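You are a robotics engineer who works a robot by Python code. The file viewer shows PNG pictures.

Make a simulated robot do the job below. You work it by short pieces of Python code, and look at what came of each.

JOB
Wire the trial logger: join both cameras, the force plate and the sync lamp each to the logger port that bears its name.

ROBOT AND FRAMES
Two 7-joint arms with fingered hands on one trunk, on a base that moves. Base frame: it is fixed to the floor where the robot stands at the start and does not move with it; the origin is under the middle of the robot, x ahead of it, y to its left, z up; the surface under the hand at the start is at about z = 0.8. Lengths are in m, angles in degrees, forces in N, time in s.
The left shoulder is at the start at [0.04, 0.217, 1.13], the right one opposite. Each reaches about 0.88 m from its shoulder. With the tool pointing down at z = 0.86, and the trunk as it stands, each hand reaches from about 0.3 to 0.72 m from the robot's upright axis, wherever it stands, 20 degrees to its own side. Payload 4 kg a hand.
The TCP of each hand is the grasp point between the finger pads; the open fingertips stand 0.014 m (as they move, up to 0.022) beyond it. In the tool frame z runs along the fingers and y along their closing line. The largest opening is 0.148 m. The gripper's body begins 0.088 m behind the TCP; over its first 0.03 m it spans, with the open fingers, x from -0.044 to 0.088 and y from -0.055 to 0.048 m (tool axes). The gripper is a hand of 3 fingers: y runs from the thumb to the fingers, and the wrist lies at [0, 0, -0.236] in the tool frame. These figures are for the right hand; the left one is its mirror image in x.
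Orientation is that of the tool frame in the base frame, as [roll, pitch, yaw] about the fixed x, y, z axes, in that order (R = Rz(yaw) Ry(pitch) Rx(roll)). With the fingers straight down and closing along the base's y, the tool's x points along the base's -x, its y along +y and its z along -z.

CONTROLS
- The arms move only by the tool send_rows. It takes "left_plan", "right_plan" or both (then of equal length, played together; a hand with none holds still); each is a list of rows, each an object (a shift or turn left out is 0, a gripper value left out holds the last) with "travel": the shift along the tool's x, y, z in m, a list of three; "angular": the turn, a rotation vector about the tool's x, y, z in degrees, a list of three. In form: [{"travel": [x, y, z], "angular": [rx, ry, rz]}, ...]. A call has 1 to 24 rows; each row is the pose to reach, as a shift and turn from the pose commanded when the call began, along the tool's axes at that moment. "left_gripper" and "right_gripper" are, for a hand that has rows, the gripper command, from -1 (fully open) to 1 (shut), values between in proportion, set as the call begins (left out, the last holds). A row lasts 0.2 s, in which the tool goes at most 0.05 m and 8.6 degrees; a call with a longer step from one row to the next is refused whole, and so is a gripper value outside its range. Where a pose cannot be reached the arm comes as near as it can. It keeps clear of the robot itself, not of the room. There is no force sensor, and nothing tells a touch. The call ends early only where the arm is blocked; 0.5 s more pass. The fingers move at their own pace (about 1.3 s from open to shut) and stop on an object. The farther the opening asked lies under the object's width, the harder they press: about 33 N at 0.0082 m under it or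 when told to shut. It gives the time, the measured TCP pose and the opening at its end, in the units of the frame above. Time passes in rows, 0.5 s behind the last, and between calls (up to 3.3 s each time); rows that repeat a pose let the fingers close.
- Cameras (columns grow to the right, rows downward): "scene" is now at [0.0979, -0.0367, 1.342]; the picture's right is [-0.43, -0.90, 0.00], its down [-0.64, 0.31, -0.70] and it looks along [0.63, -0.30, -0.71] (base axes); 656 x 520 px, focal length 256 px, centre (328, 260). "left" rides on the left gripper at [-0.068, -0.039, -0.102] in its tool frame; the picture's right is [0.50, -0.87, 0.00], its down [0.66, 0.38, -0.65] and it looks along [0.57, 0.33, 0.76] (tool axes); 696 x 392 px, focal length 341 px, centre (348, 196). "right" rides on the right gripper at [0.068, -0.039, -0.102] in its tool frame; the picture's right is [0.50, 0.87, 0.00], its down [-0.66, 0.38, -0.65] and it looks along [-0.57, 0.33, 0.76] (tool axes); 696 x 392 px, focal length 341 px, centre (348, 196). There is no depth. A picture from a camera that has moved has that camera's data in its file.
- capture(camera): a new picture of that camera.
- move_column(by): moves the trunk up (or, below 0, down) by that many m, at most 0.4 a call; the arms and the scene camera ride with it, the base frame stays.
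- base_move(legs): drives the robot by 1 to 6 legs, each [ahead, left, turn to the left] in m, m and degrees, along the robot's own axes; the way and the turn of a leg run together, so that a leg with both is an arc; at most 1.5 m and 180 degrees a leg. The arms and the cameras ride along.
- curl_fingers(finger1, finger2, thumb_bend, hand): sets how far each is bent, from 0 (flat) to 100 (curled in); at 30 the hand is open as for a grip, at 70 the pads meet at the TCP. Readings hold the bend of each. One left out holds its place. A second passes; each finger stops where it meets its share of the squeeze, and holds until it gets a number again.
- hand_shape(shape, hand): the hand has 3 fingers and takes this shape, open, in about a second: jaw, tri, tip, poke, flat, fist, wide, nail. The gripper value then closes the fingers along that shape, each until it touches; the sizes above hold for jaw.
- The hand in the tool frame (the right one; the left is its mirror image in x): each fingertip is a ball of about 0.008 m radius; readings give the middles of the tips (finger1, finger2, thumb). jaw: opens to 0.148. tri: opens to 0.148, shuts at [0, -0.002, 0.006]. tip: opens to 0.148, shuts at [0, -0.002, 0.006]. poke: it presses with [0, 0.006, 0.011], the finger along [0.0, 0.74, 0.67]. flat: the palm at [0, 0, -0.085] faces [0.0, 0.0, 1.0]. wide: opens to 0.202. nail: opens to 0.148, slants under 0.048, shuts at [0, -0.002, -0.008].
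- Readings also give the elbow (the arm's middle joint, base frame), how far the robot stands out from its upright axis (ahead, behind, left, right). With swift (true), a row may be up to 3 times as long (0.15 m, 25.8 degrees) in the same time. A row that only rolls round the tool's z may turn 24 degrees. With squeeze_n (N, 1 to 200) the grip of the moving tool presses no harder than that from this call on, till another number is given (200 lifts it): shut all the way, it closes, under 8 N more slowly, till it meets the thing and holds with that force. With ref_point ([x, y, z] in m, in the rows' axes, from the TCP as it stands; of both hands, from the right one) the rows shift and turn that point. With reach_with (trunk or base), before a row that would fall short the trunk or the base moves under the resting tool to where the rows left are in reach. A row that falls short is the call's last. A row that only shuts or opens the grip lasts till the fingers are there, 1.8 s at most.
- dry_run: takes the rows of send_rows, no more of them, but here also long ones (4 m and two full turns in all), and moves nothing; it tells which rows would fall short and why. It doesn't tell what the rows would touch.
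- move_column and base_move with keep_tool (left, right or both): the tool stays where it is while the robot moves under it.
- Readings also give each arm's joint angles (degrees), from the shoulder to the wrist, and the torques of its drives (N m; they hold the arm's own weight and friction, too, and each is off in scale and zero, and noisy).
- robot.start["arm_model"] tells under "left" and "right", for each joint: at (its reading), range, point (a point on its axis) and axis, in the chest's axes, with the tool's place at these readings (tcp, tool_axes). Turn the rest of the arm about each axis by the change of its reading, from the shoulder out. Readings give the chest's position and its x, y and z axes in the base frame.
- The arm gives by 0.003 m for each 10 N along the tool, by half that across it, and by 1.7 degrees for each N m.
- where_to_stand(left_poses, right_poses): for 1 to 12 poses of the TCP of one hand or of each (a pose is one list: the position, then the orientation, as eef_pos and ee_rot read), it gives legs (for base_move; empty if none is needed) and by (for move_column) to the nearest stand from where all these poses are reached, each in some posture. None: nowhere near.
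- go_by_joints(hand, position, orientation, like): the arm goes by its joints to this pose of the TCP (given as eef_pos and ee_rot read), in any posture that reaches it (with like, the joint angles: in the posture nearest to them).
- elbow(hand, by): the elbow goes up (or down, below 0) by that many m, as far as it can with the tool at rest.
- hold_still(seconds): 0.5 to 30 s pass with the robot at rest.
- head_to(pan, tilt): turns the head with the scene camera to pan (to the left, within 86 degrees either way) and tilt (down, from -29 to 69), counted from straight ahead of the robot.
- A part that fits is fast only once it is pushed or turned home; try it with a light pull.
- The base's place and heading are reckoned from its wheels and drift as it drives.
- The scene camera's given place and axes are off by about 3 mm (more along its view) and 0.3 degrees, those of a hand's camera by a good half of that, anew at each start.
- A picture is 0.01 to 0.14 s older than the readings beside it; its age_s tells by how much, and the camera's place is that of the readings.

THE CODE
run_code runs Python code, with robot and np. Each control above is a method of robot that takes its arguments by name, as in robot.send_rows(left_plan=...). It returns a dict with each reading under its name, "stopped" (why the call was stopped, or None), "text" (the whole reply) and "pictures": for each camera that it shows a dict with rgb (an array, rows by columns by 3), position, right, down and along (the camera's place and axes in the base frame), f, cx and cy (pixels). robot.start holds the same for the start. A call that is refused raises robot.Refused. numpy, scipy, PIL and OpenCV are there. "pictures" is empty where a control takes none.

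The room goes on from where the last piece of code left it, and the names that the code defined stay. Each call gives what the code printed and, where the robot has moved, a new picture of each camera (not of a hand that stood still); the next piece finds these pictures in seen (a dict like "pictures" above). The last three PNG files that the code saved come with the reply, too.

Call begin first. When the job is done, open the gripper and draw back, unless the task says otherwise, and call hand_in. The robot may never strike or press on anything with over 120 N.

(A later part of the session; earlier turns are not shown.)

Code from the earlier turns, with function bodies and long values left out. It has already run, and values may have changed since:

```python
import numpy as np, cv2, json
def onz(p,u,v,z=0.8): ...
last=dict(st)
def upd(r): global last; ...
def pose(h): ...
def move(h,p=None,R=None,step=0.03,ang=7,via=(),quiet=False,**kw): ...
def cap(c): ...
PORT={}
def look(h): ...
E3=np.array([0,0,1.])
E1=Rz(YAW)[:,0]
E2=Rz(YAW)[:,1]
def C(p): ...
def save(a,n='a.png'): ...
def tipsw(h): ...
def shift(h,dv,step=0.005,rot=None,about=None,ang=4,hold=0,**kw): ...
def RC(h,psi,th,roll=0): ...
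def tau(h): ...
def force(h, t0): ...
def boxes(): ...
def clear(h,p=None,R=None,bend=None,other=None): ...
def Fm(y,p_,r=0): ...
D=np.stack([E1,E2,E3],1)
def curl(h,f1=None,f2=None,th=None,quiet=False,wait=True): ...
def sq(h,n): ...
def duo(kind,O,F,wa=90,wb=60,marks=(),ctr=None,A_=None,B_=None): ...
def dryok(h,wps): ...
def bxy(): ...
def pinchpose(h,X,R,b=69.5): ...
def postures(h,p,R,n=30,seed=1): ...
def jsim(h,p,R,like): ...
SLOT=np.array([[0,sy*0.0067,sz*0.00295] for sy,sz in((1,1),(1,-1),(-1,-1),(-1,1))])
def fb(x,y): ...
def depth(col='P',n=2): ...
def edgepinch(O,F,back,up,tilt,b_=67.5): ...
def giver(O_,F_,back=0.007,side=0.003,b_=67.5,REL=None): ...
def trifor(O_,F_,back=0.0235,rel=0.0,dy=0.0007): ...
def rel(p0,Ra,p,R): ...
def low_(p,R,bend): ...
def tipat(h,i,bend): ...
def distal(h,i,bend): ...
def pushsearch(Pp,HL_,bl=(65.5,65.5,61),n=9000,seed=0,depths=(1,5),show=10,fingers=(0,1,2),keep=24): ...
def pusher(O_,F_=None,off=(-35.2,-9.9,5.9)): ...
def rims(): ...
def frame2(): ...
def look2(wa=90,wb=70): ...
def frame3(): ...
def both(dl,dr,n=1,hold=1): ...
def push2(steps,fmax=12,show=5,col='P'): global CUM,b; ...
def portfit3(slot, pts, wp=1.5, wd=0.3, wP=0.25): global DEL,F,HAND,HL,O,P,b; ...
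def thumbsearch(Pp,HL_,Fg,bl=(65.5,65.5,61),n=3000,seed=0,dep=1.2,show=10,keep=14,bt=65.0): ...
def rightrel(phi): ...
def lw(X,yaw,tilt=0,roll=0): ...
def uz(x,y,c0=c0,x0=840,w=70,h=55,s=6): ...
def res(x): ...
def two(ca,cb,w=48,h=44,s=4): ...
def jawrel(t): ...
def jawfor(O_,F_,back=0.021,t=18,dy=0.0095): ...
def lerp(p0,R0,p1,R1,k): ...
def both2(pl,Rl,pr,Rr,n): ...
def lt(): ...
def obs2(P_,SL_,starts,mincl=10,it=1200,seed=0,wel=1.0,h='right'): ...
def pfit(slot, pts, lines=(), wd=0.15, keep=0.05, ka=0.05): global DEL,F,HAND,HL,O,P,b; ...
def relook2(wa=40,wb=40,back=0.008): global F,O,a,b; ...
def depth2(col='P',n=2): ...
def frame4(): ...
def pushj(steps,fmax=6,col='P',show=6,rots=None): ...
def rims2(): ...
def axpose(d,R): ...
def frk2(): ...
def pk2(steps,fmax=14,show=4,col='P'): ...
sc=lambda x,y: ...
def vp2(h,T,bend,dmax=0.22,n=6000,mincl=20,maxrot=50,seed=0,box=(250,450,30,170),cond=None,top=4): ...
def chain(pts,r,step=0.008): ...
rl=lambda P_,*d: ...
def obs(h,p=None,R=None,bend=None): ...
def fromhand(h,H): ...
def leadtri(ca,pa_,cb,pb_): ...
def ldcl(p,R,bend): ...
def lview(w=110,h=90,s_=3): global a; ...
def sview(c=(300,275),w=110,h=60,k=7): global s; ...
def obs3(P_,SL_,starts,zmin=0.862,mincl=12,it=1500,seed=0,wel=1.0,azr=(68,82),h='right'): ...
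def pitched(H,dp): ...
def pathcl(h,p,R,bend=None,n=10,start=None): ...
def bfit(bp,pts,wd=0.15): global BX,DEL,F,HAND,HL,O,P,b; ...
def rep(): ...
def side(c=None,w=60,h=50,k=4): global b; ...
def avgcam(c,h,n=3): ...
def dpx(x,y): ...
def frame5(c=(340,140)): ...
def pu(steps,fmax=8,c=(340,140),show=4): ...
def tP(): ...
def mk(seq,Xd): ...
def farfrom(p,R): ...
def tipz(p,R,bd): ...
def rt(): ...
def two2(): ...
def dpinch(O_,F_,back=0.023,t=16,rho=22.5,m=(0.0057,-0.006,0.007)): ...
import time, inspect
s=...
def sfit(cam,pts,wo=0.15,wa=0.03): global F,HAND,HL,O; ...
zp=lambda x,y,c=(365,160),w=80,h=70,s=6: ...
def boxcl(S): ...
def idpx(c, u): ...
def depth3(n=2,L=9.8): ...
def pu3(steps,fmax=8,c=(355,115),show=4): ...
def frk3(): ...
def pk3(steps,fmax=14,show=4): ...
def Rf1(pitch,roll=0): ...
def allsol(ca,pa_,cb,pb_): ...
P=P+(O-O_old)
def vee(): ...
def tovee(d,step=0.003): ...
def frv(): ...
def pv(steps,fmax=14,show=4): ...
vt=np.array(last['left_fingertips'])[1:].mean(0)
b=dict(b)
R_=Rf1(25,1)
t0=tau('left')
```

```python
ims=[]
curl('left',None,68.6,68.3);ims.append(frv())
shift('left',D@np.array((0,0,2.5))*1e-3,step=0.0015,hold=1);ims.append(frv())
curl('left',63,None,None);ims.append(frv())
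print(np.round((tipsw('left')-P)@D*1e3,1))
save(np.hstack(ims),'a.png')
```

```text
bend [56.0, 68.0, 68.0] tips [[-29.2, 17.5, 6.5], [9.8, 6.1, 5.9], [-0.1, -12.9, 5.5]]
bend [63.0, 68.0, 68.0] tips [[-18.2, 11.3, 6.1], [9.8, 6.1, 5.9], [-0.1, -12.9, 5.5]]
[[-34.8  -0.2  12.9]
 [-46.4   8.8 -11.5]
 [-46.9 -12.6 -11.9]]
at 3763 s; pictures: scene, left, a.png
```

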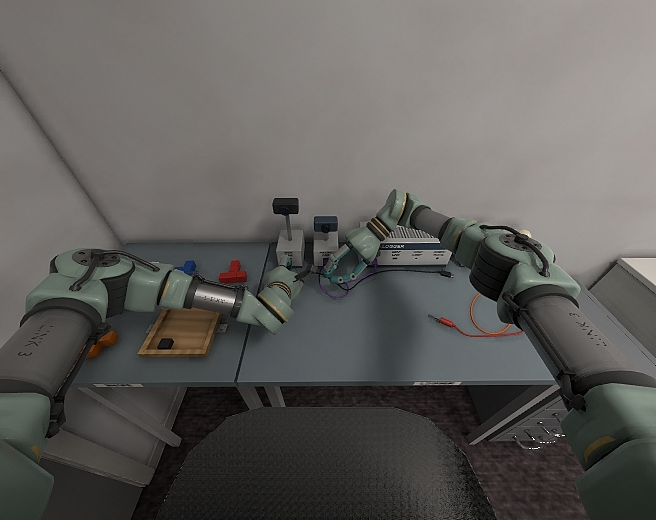

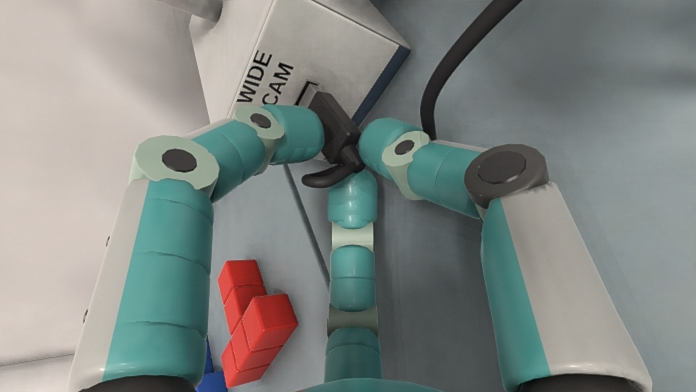

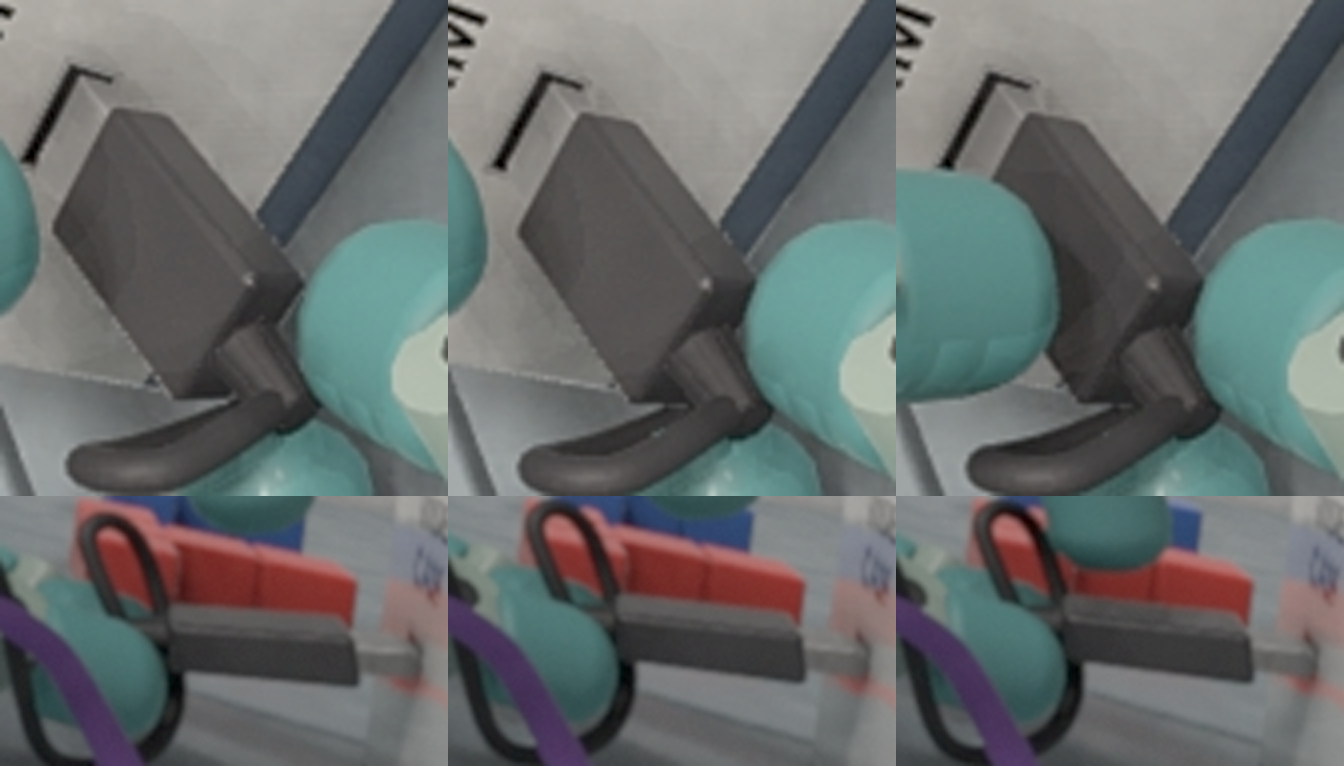

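```python
t0=tau('left')
pv([(1.3,0.8,0.8),(1.0,0.4,1.2),(1.0,0,1.0)],fmax=4)
print(np.round((tipsw('left')-P)@D*1e3,1))
```

```text
vee [-46.5  -1.8 -11.3] F [ 1.1  0.1 -0.4] [[9.8, 6.1, 5.9], [-0.1, -12.9, 5.5]]
vee [-45.    0.8  -8.9] F [-0.4  0.6 -0.1] [[9.8, 6.1, 5.9], [-0.1, -12.0, 4.7]]
vee [-43.   -0.8  -9.6] F [ 0.   0.4 -0.7] [[9.8, 6.1, 5.9], [0.2, -11.6, 6.3]]
[[-31.6  -0.   15.4]
 [-43.2   9.1  -8.9]
 [-43.7 -10.9  -9.3]]
at 3766 s; pictures: scene, a.png
```

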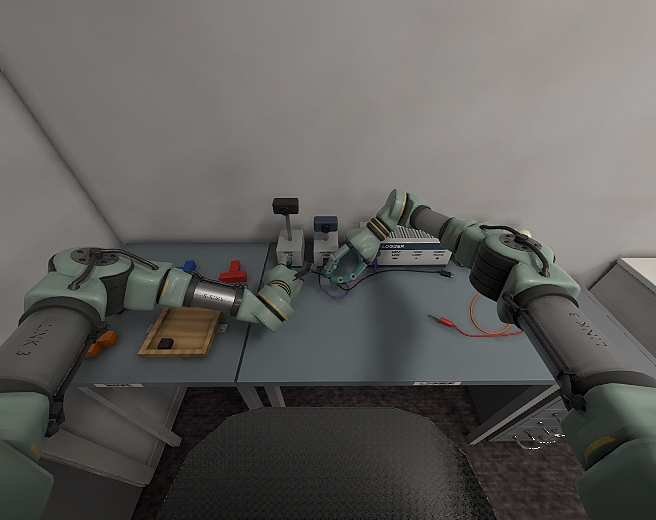

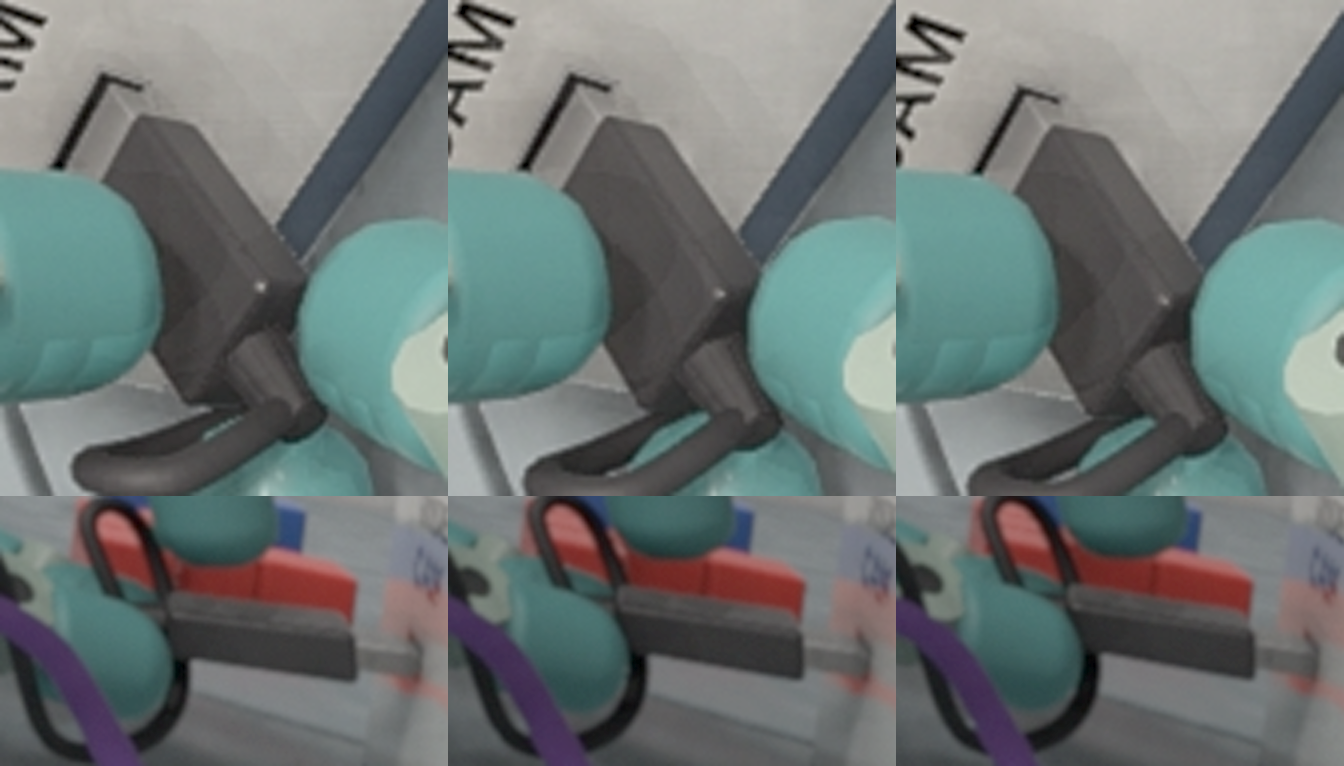

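```python
curl('left',65.3,None,None)
t0=tau('left')
pv([(0.8,0.3,1.2),(1.0,0,1.0),(1.0,0,0.3),(1.0,0,0)],fmax=5)
print(np.round((tipsw('left')-P)@D*1e3,1))
```

```text
bend [65.0, 68.0, 67.0] tips [[-14.5, 9.0, 6.2], [10.7, 5.3, 5.2], [0.5, -12.5, 5.1]]
vee [-44.1   1.2  -7.3] F [-0.7  0.  -0.8] [[11.0, 6.0, 5.7], [0.4, -12.1, 5.7]]
vee [-42.7  -0.2  -8.1] F [-1.7  0.7  0.1] [[10.1, 5.3, 5.9], [0.8, -14.0, 4.2]]
vee [-42.8   0.5  -5.2] F [-3.   0.9  0.8] [[10.9, 5.4, 4.5], [-0.3, -12.3, 2.1]]
vee [-40.5  -0.4  -6.3] F [-5.6  0.6 -0.4] [[9.6, 6.0, 4.9], [0.0, -11.7, 6.3]]
[[-30.3   0.5  13.8]
 [-41.1   9.6  -6. ]
 [-39.9 -10.6  -6.8]]
at 3775 s; pictures: scene, left, a.png
```

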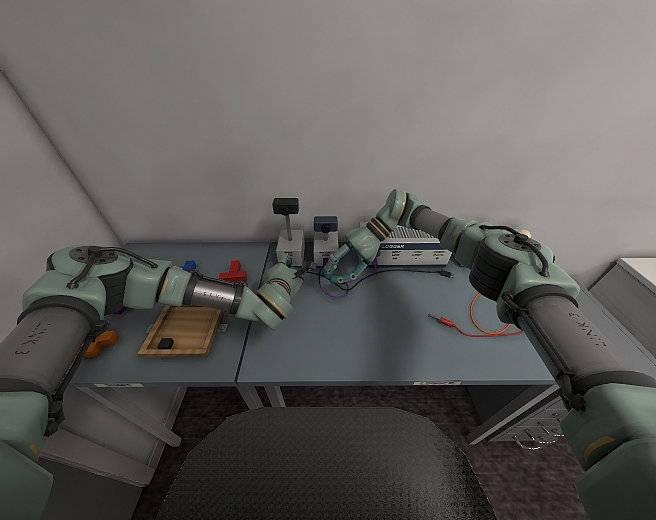

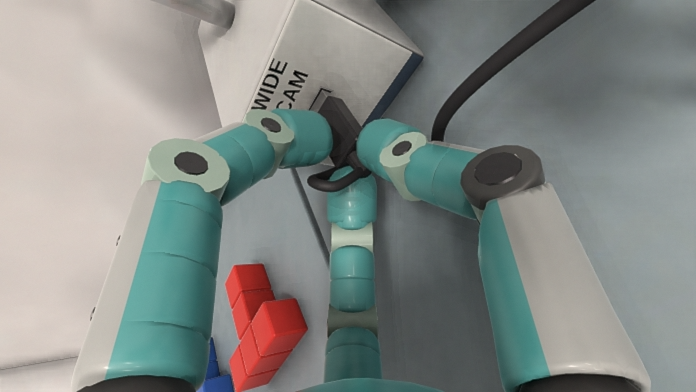

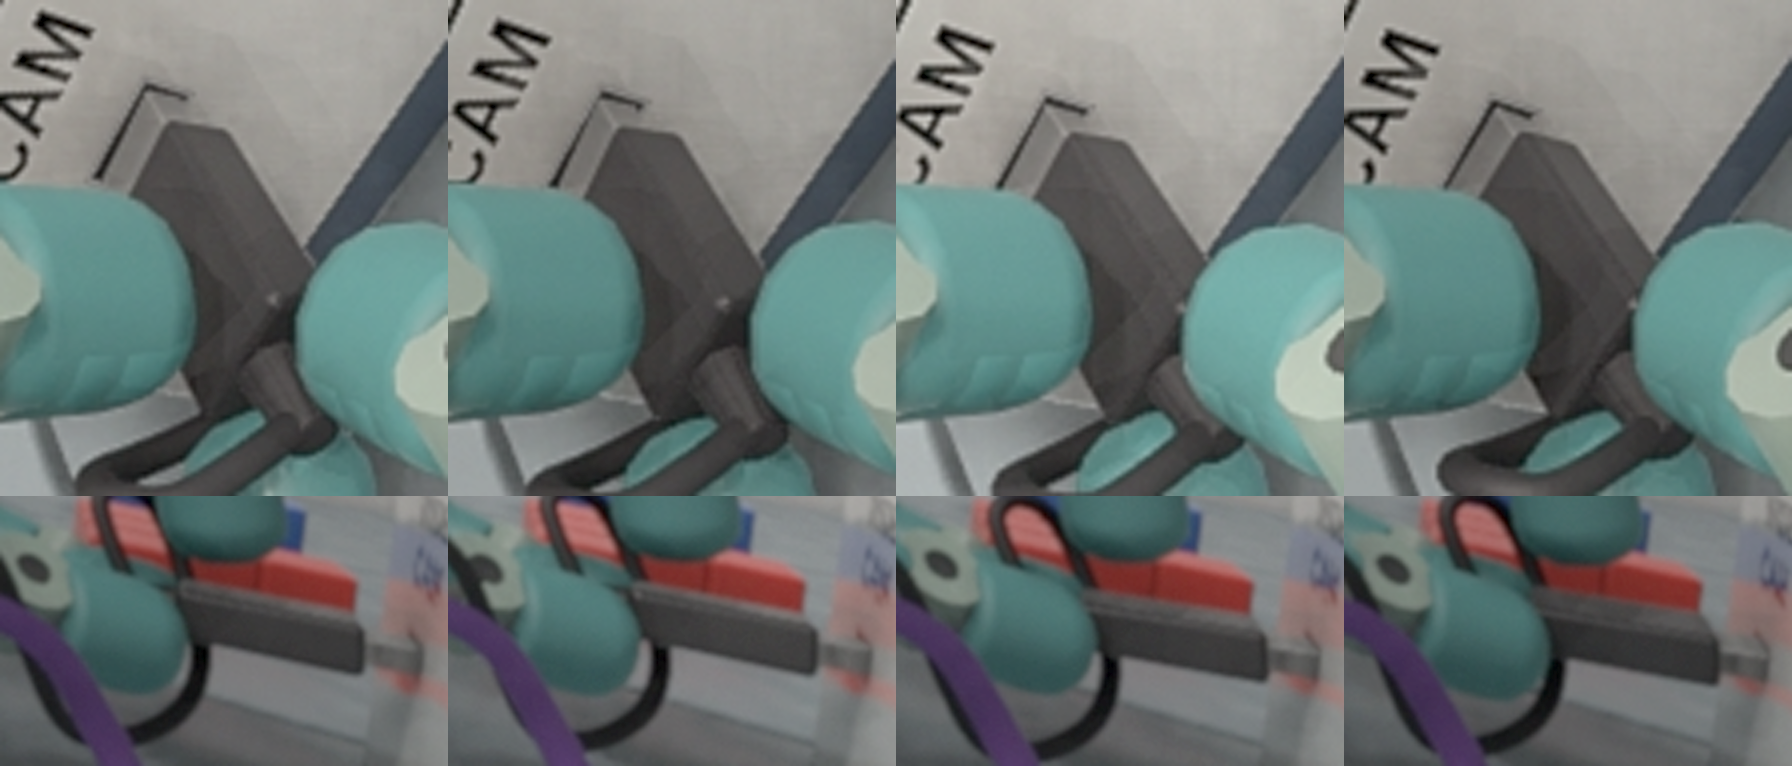

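```python
pv([(1.0,0,1.0),(1.2,0,0.5),(1.2,0,0),(1.2,0,0)],fmax=11)
print(np.round((tipsw('left')-P)@D*1e3,1))
```

```text
vee [-40.4  -0.8  -5.8] F [-6.8  0.9 -0.5] [[9.6, 6.0, 4.9], [0.0, -11.7, 6.3]]
vee [-39.3  -0.7  -5.8] F [-4.9  0.  -1.3] [[11.2, 5.9, 6.1], [0.0, -11.7, 6.3]]
vee [-40.3  -0.5  -6.7] F [-8.9  0.7 -0.5] [[11.2, 5.9, 6.1], [0.0, -11.7, 6.3]]
vee [-39.7  -0.5  -6.9] F [-10.3   0.3  -1.4] [[11.2, 5.9, 6.1], [0.0, -11.7, 6.3]]
[[-29.5   0.1  14.2]
 [-39.9   9.5  -6.8]
 [-39.2 -10.9  -6.4]]
at 3779 s; pictures: scene, a.png
```

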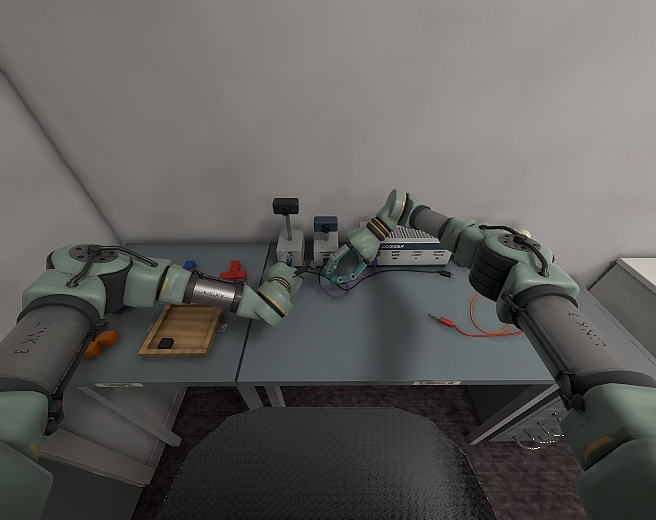

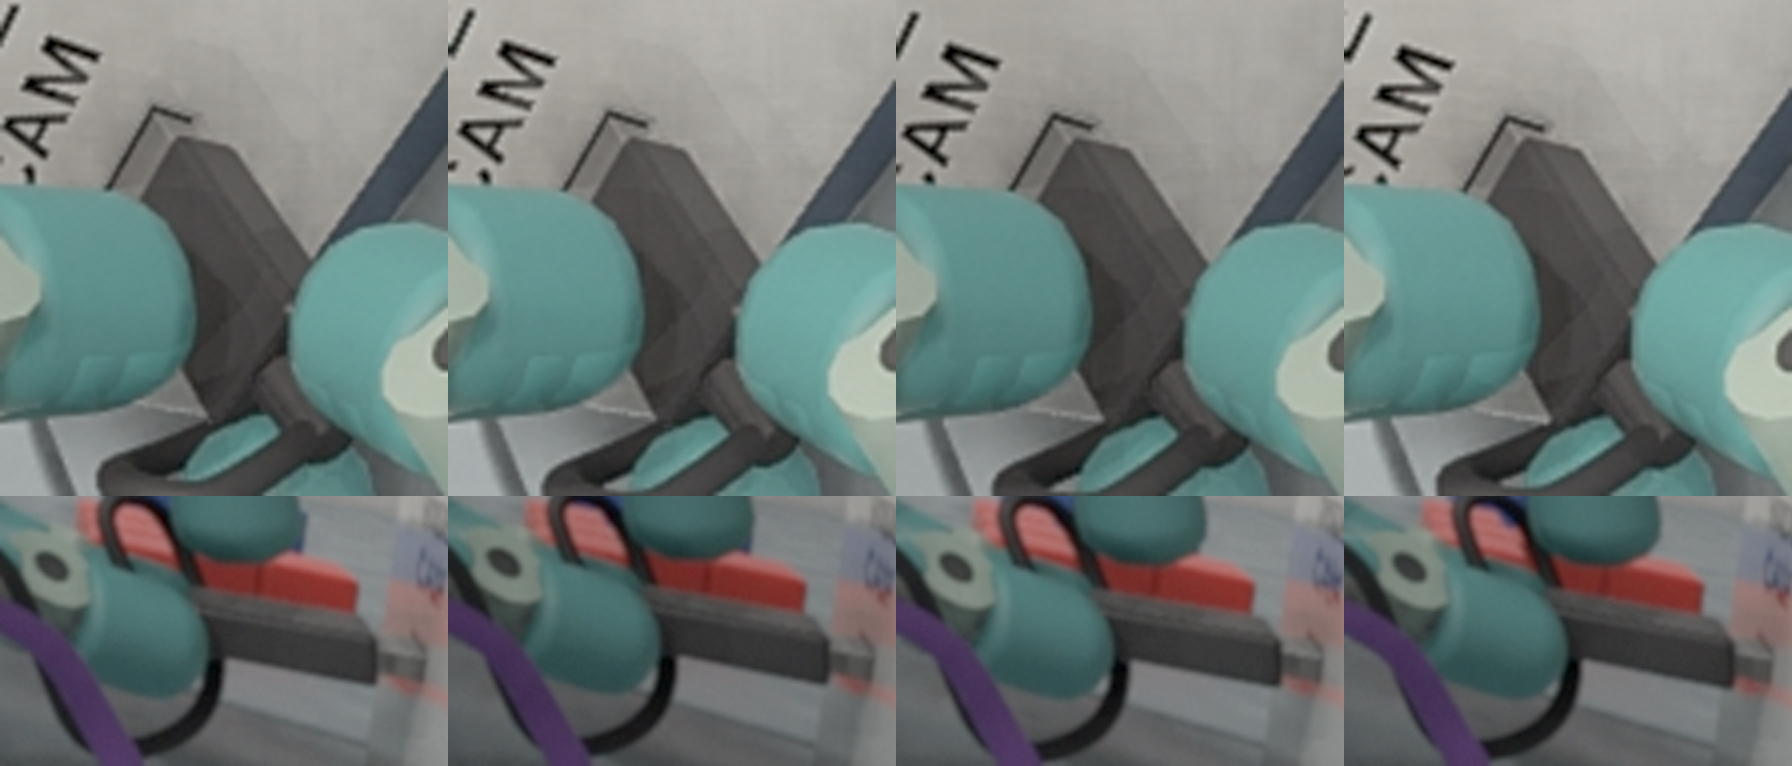

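```python
pv([(0.5,0,1.5),(1.2,0,0.6),(1.2,0,0.3),(1.2,0,0)],fmax=16)
print(np.round((tipsw('left')-P)@D*1e3,1))
```

```text
vee [-38.2  -0.7  -5.5] F [-10.8   0.8  -0.7] [[10.5, 5.8, 5.8], [0.0, -11.7, 6.3]]
vee [-38.   -0.6  -5.3] F [-13.    0.9  -0.4] [[10.5, 5.8, 5.8], [0.0, -11.7, 6.3]]
vee [-34.5  -0.5  -2.8] F [-11.    0.7   0.3] [[10.5, 5.8, 5.8], [0.0, -11.7, 6.3]]
vee [-34.   -0.9  -2.9] F [-11.8   1.6   0. ] [[10.5, 5.8, 5.8], [0.0, -11.7, 6.3]]
[[-24.4  -0.7  17.3]
 [-34.8   8.6  -3.6]
 [-34.2 -11.8  -3.2]]
at 3783 s; pictures: scene, left, a.png
```

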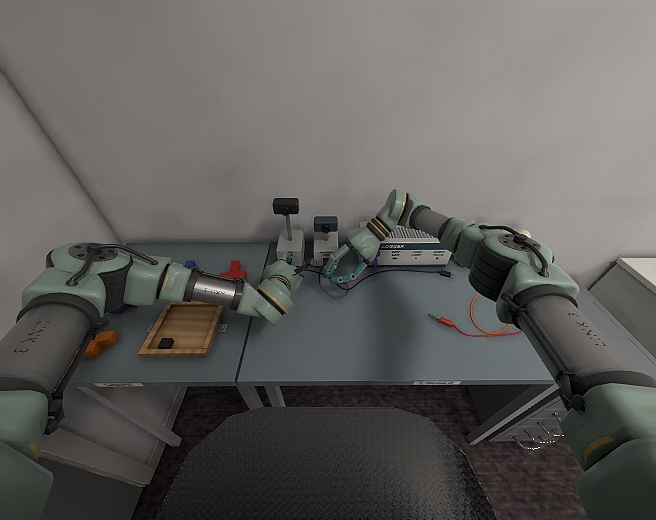

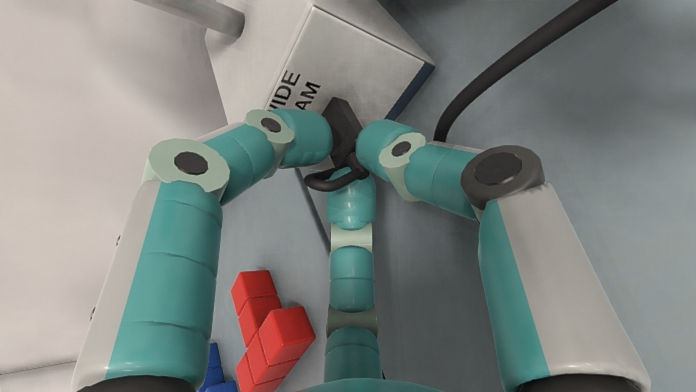

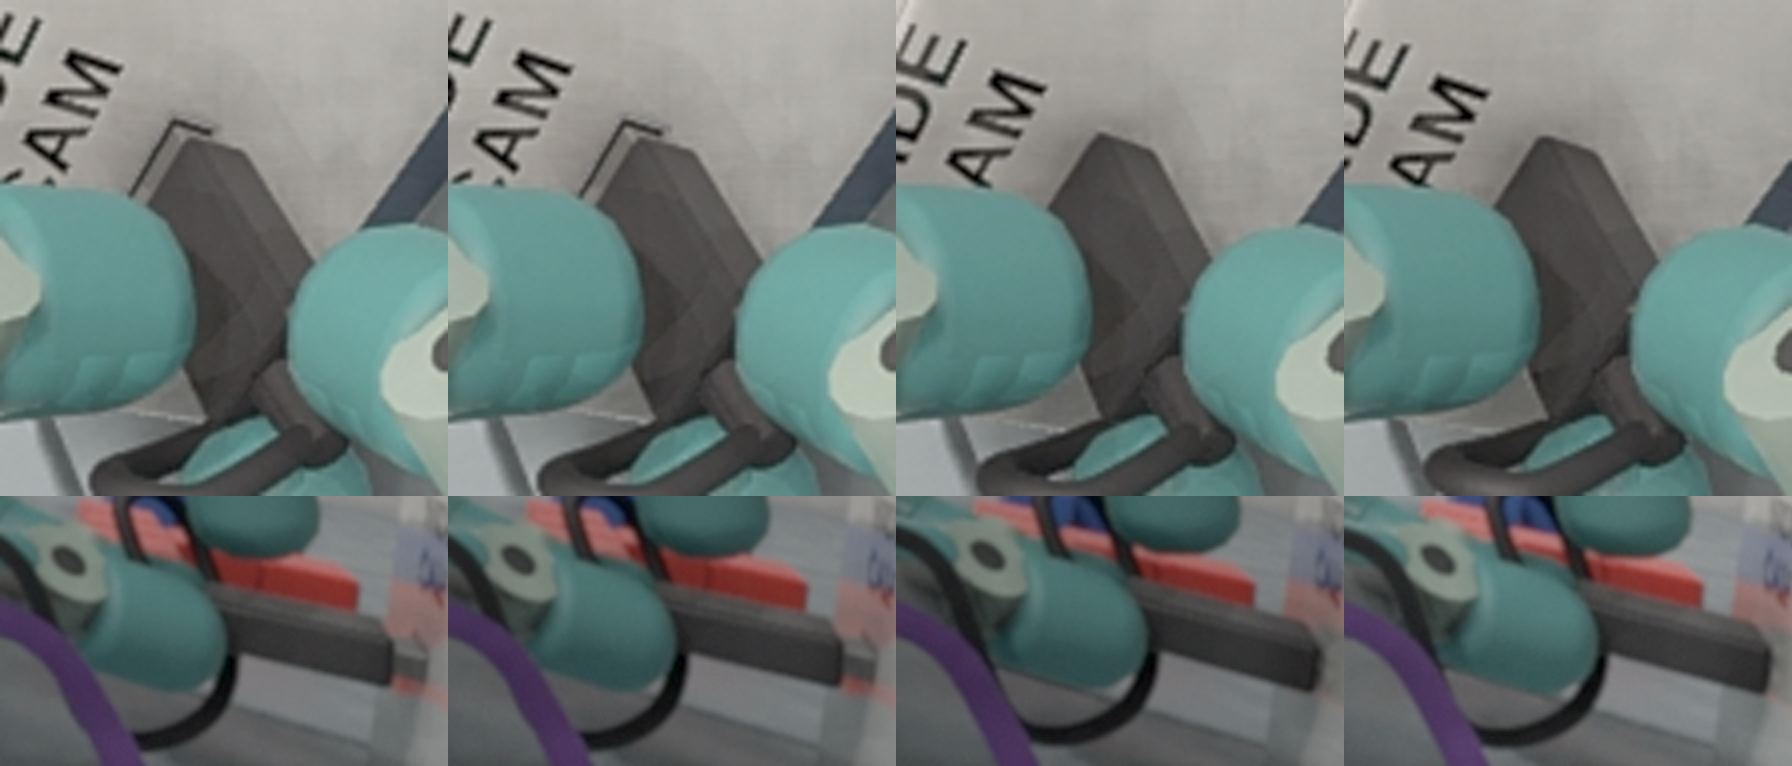

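```python
pv([(1.0,0,-0.3),(1.0,0,0),(1.0,0,0)],fmax=17)
print(np.round((tipsw('left')-P)@D*1e3,1))
```

```text
vee [-34.4  -1.6  -3.6] F [-14.4   1.6   0.9] [[10.5, 5.8, 5.8], [0.0, -11.7, 6.3]]
vee [-34.1  -2.7  -4. ] F [-11.4   0.6  -0.5] [[10.1, 4.4, 5.9], [0.0, -11.7, 6.3]]
vee [-34.4  -1.   -5.1] F [-13.3   0.9  -0.4] [[11.4, 4.8, 6.6], [0.0, -11.7, 6.3]]
[[-24.4   0.1  16.5]
 [-34.7   9.   -5.9]
 [-34.1 -11.   -4. ]]
at 3787 s; pictures: scene, a.png
```

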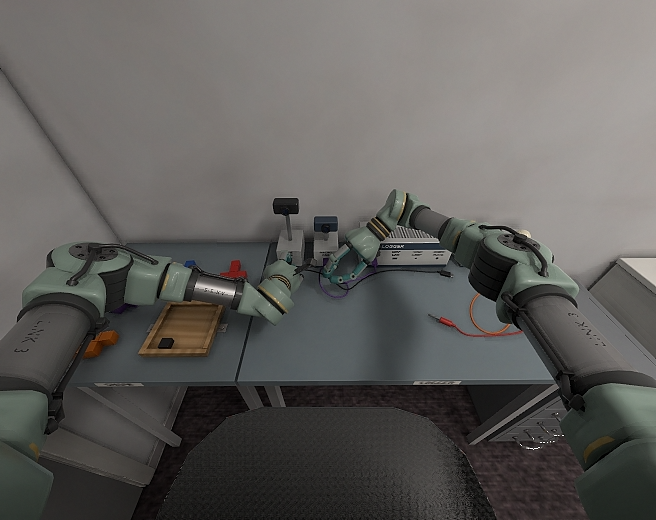

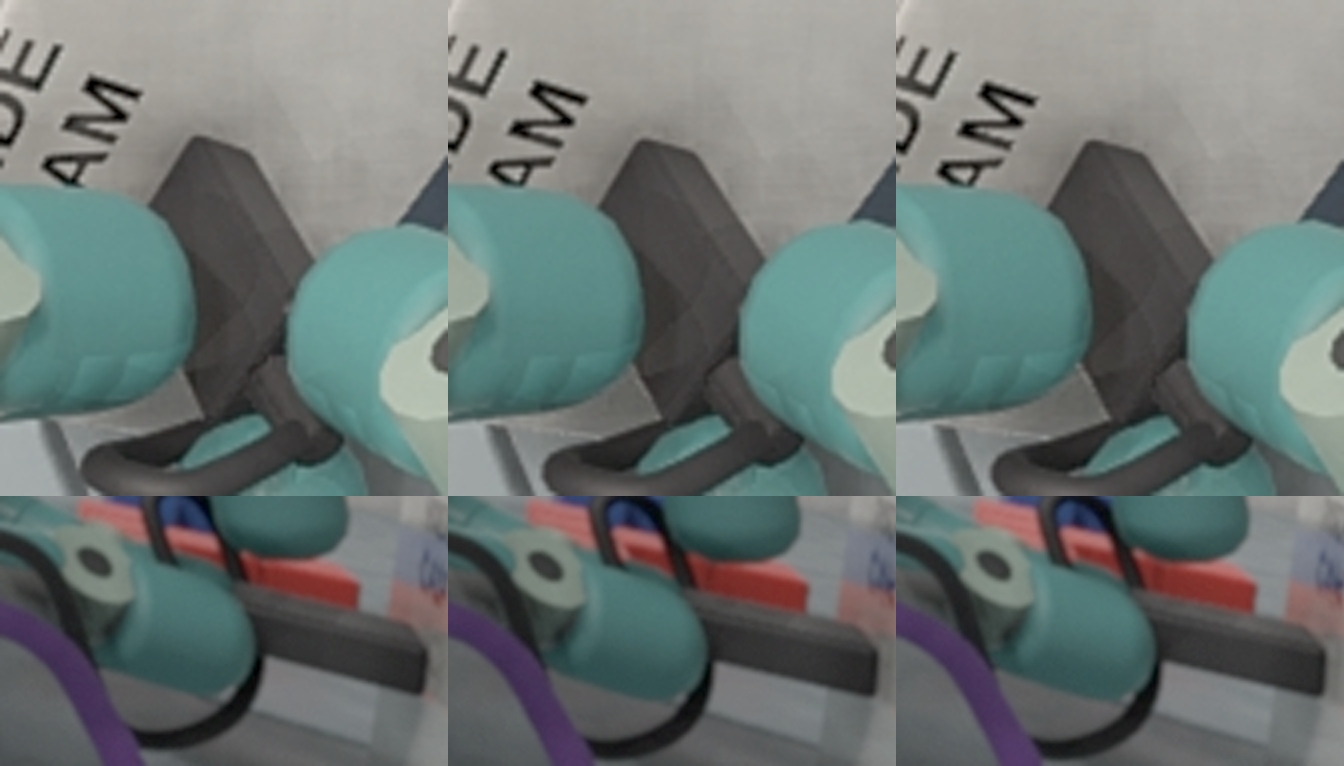

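```python
shift('left',-E1*0.006,step=0.002,hold=1)
curl('left',54,66.5,66.5)
shift('left',-E1*0.02-E3*0.001,step=0.003)
print(np.round(force('left',t0),1))
shift('left',-E1*0.03+E2*0.006,step=0.005)
print(np.round(force('left',t0),1))
a=C(look('left'));b=dict(b);b['rgb']=np.mean([cap('right')['rgb'].astype(np.float32) for _ in range(3)],0).astype(np.uint8)
duo('U',P,D,wa=60,wb=48,marks=list(P+SLOT@D.T),ctr=P-E1*0.012)
```

```text
bend [54.0, 65.0, 66.0] tips [[-32.3, 18.7, 6.2], [14.7, 9.2, 7.2], [0.0, -15.7, 5.9]]
[ 0.9  0.  -0.6]
[ 1.8 -0.6 -0.4]
at 3794 s; pictures: scene, left, a.png
```

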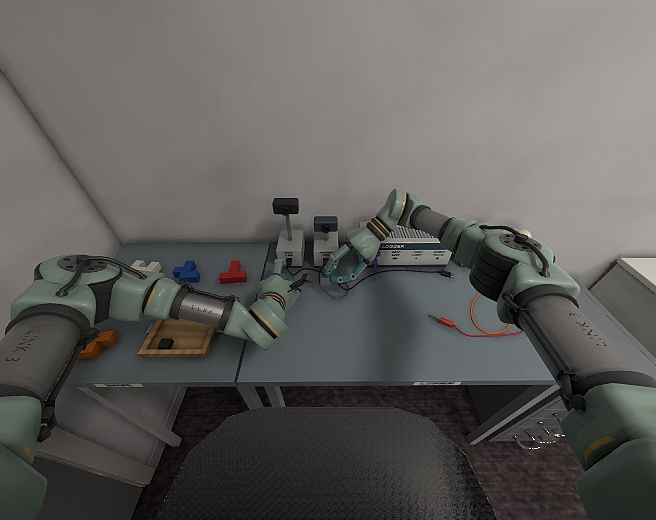

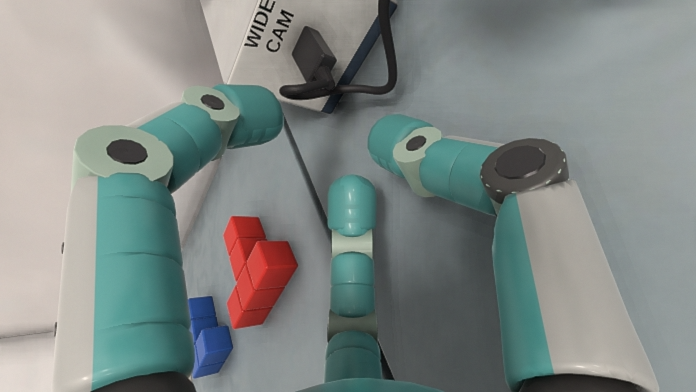

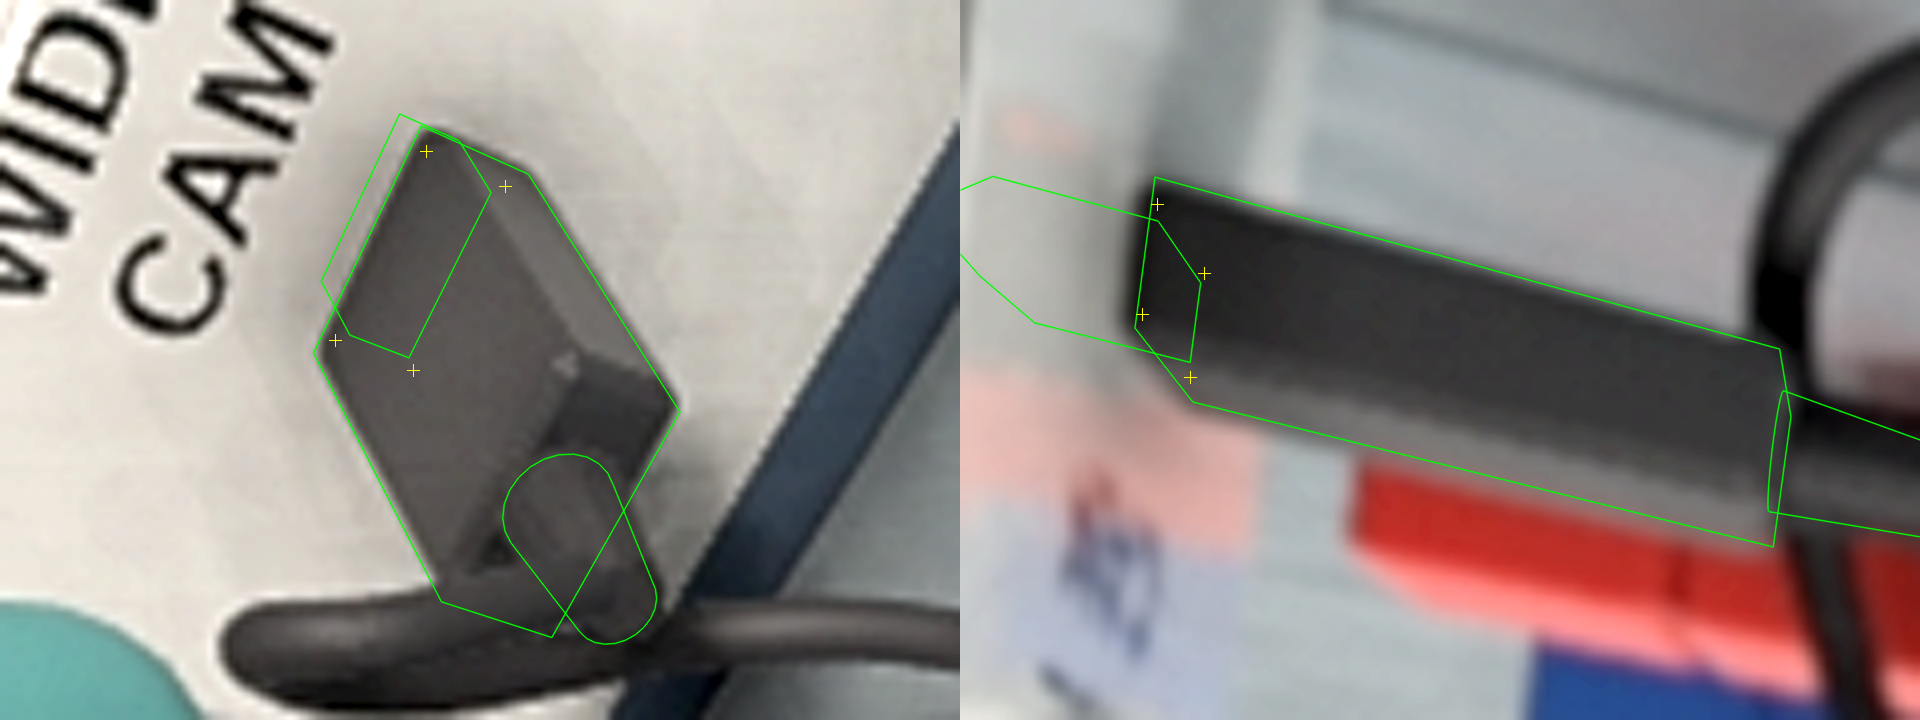

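```python
PORT['WC2']=P.copy() if 'PORT' in globals() else None
shift('left',-E1*0.03+E3*0.03+E2*0.01,step=0.01)
shift('left',-E1*0.02+E3*0.06,step=0.015)
shift('right',E3*0.05-E2*0.03-E1*0.02,step=0.01)
shift('right',E3*0.06-E2*0.04-E1*0.04,step=0.015)
print(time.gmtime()[3:5],last['left_joint angles'],last['right_joint angles'],pose('left')[0],pose('right')[0])
```

```text
(10, 35) [85.1, 35.0, -107.9, 133.6, 48.3, -116.8, -154.3] [90.1, 34.9, -89.1, 75.2, -68.7, 93.4, 2.0] [0.5875 0.1655 0.9346] [ 0.5378 -0.0429  0.9935]
at 3800 s; pictures: scene, right, left
```

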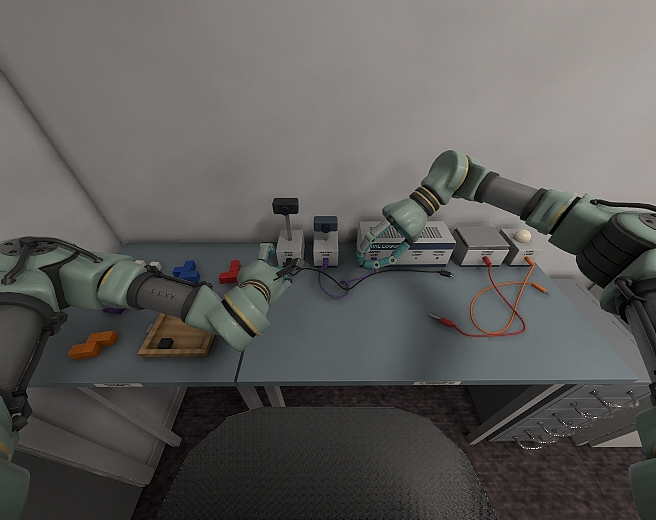

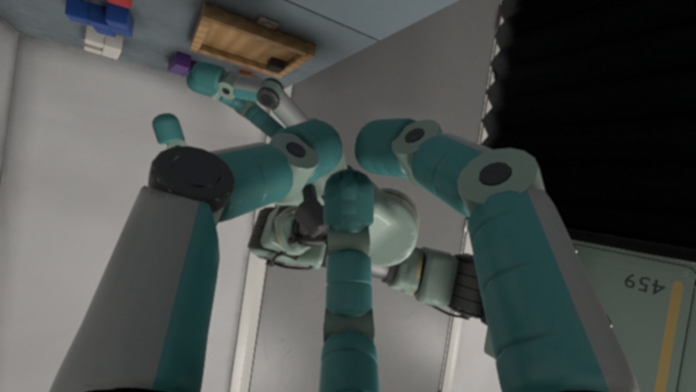

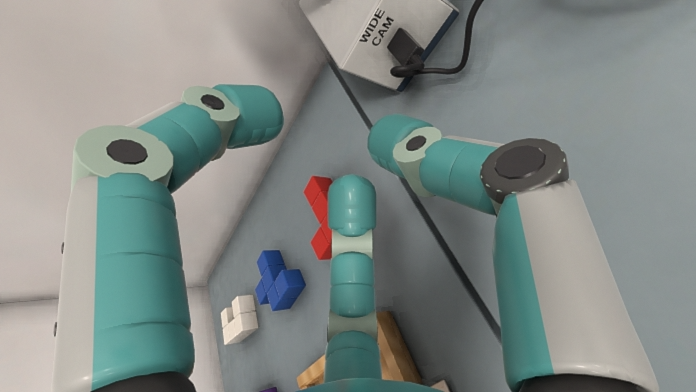

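```python
shift('left',E3*0.05,step=0.02)
print(bxy())
r=upd(robot.base_move(legs=[[0,-0.318,0]]));print(r.get('stopped'),bxy())
save(sview((340,285),130,60,7),'a.png')
```

```text
[0.0265 0.086  0.    ]
None [-0.0041 -0.2274  0.    ]
at 3804 s; pictures: scene, right, left, a.png
```

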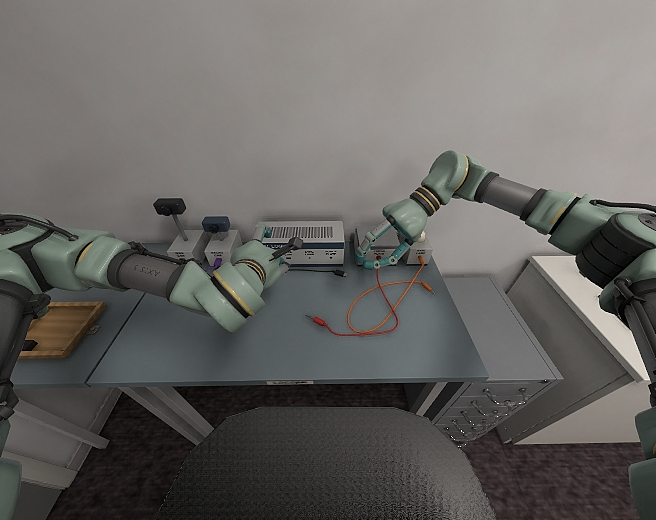

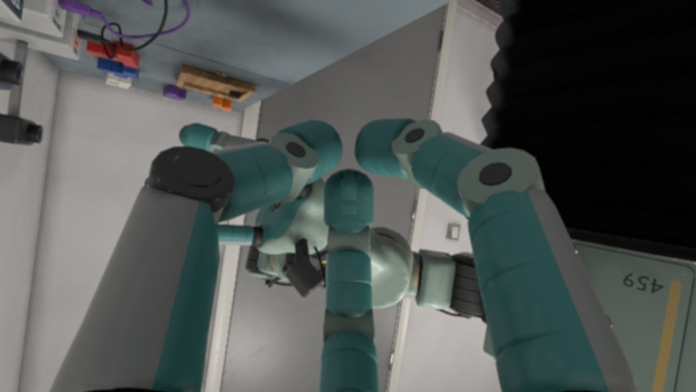

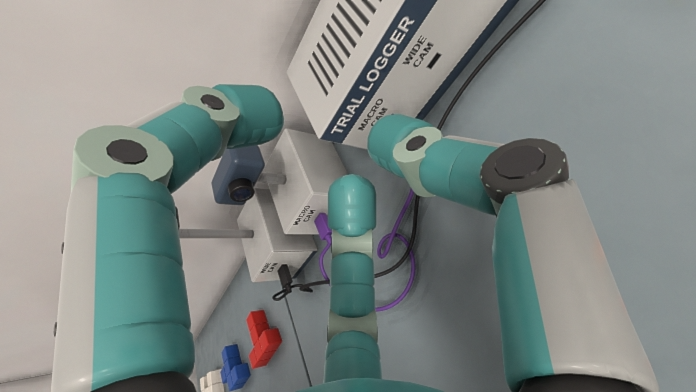

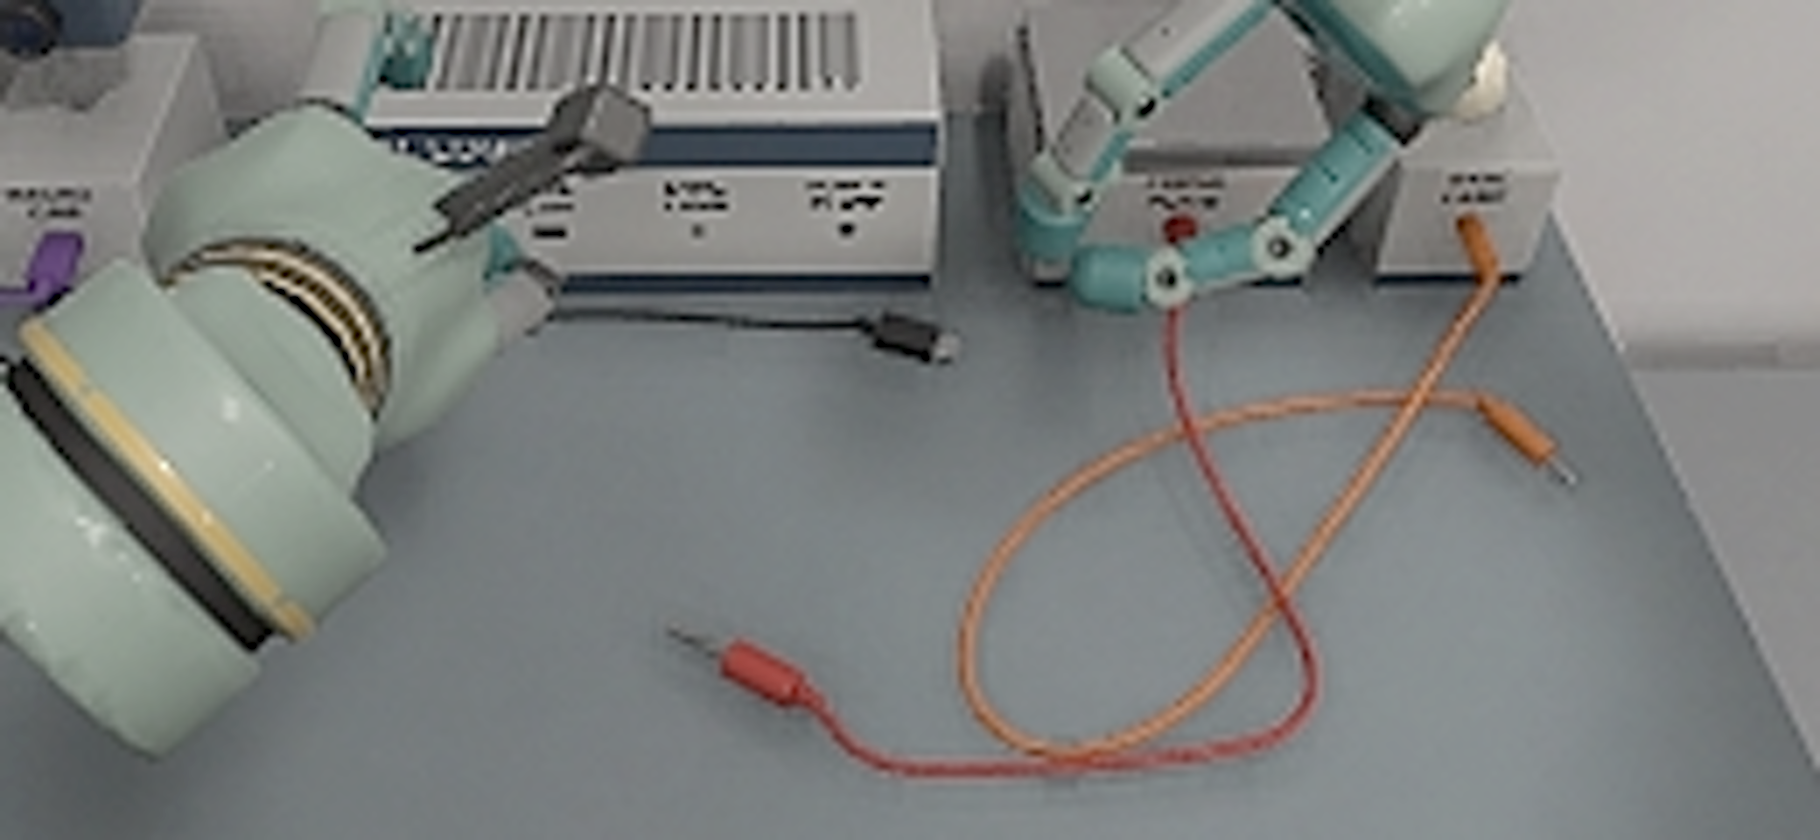

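```python
zs=lambda x,y:(340-130+x/7,285-60+y/7)
tipB=onz(s,*zs(957,352),0.806);shB=onz(s,*zs(935,345),0.806);tlB=onz(s,*zs(872,327),0.806)
print(tipB,shB,tlB);v=(shB-tlB)@D;yaw=np.degrees(np.arctan2(v[1],v[0]));print(yaw,np.linalg.norm(v))
print('rel L4',np.round((shB-PORT['L4'])@D*1e3),np.round((tlB-PORT['L4'])@D*1e3))
for nm,uv in dict(L2=(548,232),L3=(698,231),L4=(847,229),FP=(1180,228)).items():
    print(nm,np.round((onz(s,*zs(*uv),0.841)-PORT[nm])@D*1e3,1))
O=shB.copy();O[2]=0.809;F=Fm(yaw,0,90)
for dy in (0,-5,-10):
    Rp=RC('right',yaw+dy+180,48);pp=pinchpose('right',O-F[:,0]*0.0075+E3*0.0025,Rp,67.5)
    print(dy,clear('right',pp,Rp,(63,63,20)),[(np.round(q),round(m)) for q,m,_ in postures('right',pp+E3*0.06,Rp,n=12)][:3])
print(last['right_joint angles'])
```

```text
[ 0.6393 -0.3498  0.806 ] [ 0.6445 -0.3411  0.806 ] [ 0.6582 -0.3155  0.806 ]
-113.04535154086648 0.02906812702829796
rel L4 [-36. -31. -35.] [-24.  -4. -35.]
L2 [ 0.9  6.6 -0.2]
L3 [0.4 6.2 0.1]
L4 [0.8 6.3 0.3]
FP [-3.   6.8  0.6]
0 {'desk': -4, 'L1': -2, 'other': 163} [(array([ 79.,  29., -89.,  72., 123., -48., 153.]), 19), (array([ 105.,   16., -147.,   72., -147.,  -30.,   88.]), 0), (array([ 75.,  29., -81.,  72., -91.,  54., -51.]), 52)]
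-5 {'desk': -4, 'L1': -6, 'other': 168} [(array([ 76.,  30., -83.,  76., -96.,  48., -39.]), 53), (array([  86.,   30., -103.,   76.,  123.,  -35.,  157.]), 15), (array([ 106.,   17., -147.,   76., -145.,  -22.,   85.]), 0)]
-10 {'desk': -4, 'L1': -10, 'other': 173} [(array([  77.,   31.,  -86.,   80., -102.,   44.,  -25.]), 54), (array([  96.,   27., -120.,   80.,  127.,  -20.,  158.]), 14)]
[90.0, 34.9, -89.1, 74.9, -68.7, 93.7, 1.6]
at 3804 s; pictures: none, as the robot has not moved
```

```python
for k in PORT: 
    if k!='WC2': PORT[k]=np.array(PORT[k])+E2*0.0064
BXS=boxes()
for dy in (0,5,10,15):
    Rp=RC('right',yaw+dy+180,48);pp=pinchpose('right',O-F[:,0]*0.0075+E3*0.0025,Rp,67.5)
    print(dy,clear('right',pp,Rp,(63,63,20)),clear('right',pp,Rp,(68,68,20)))
Rp=RC('right',yaw+8+180,48);pp=pinchpose('right',O-F[:,0]*0.0075+E3*0.0025,Rp,67.5)
sq('right',12) if True else None
curl('right',62,62,20)
hv=pp+E3*0.085-E1*0.02
print(pathcl('right',hv,Rp),dryok('right',[(hv,Rp)]))
jsim('right',hv,Rp,[76,30,-83,76,-96,48,-45])
```

```text
0 {'desk': -4, 'L1': -2, 'other': 163} {'desk': 0, 'L1': -2, 'other': 163}
5 {'desk': -4, 'FP': -2, 'other': 159} {'desk': 0, 'FP': 2, 'other': 159}
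10 {'desk': -4, 'FP': -6, 'other': 155} {'desk': 0, 'FP': -3, 'other': 155}
15 {'desk': -4, 'FP': -10, 'other': 151} {'desk': 0, 'FP': -5, 'other': 151}
bend [62.0, 62.0, 34.0] tips [[20.4, 11.3, 6.5], [-20.8, 11.4, 6.3], [-0.8, -85.0, 3.2]]
{'desk': 80, 'L1': 22, 'other': 103} True
target q [ 76.  30. -79.  72. -87.  62. -62.] 0.0 min clear {'desk': 80, 'L1': 22, 'other': 101, 'FP': 52} elbow z 1.067
at 3807 s; pictures: scene, right
```

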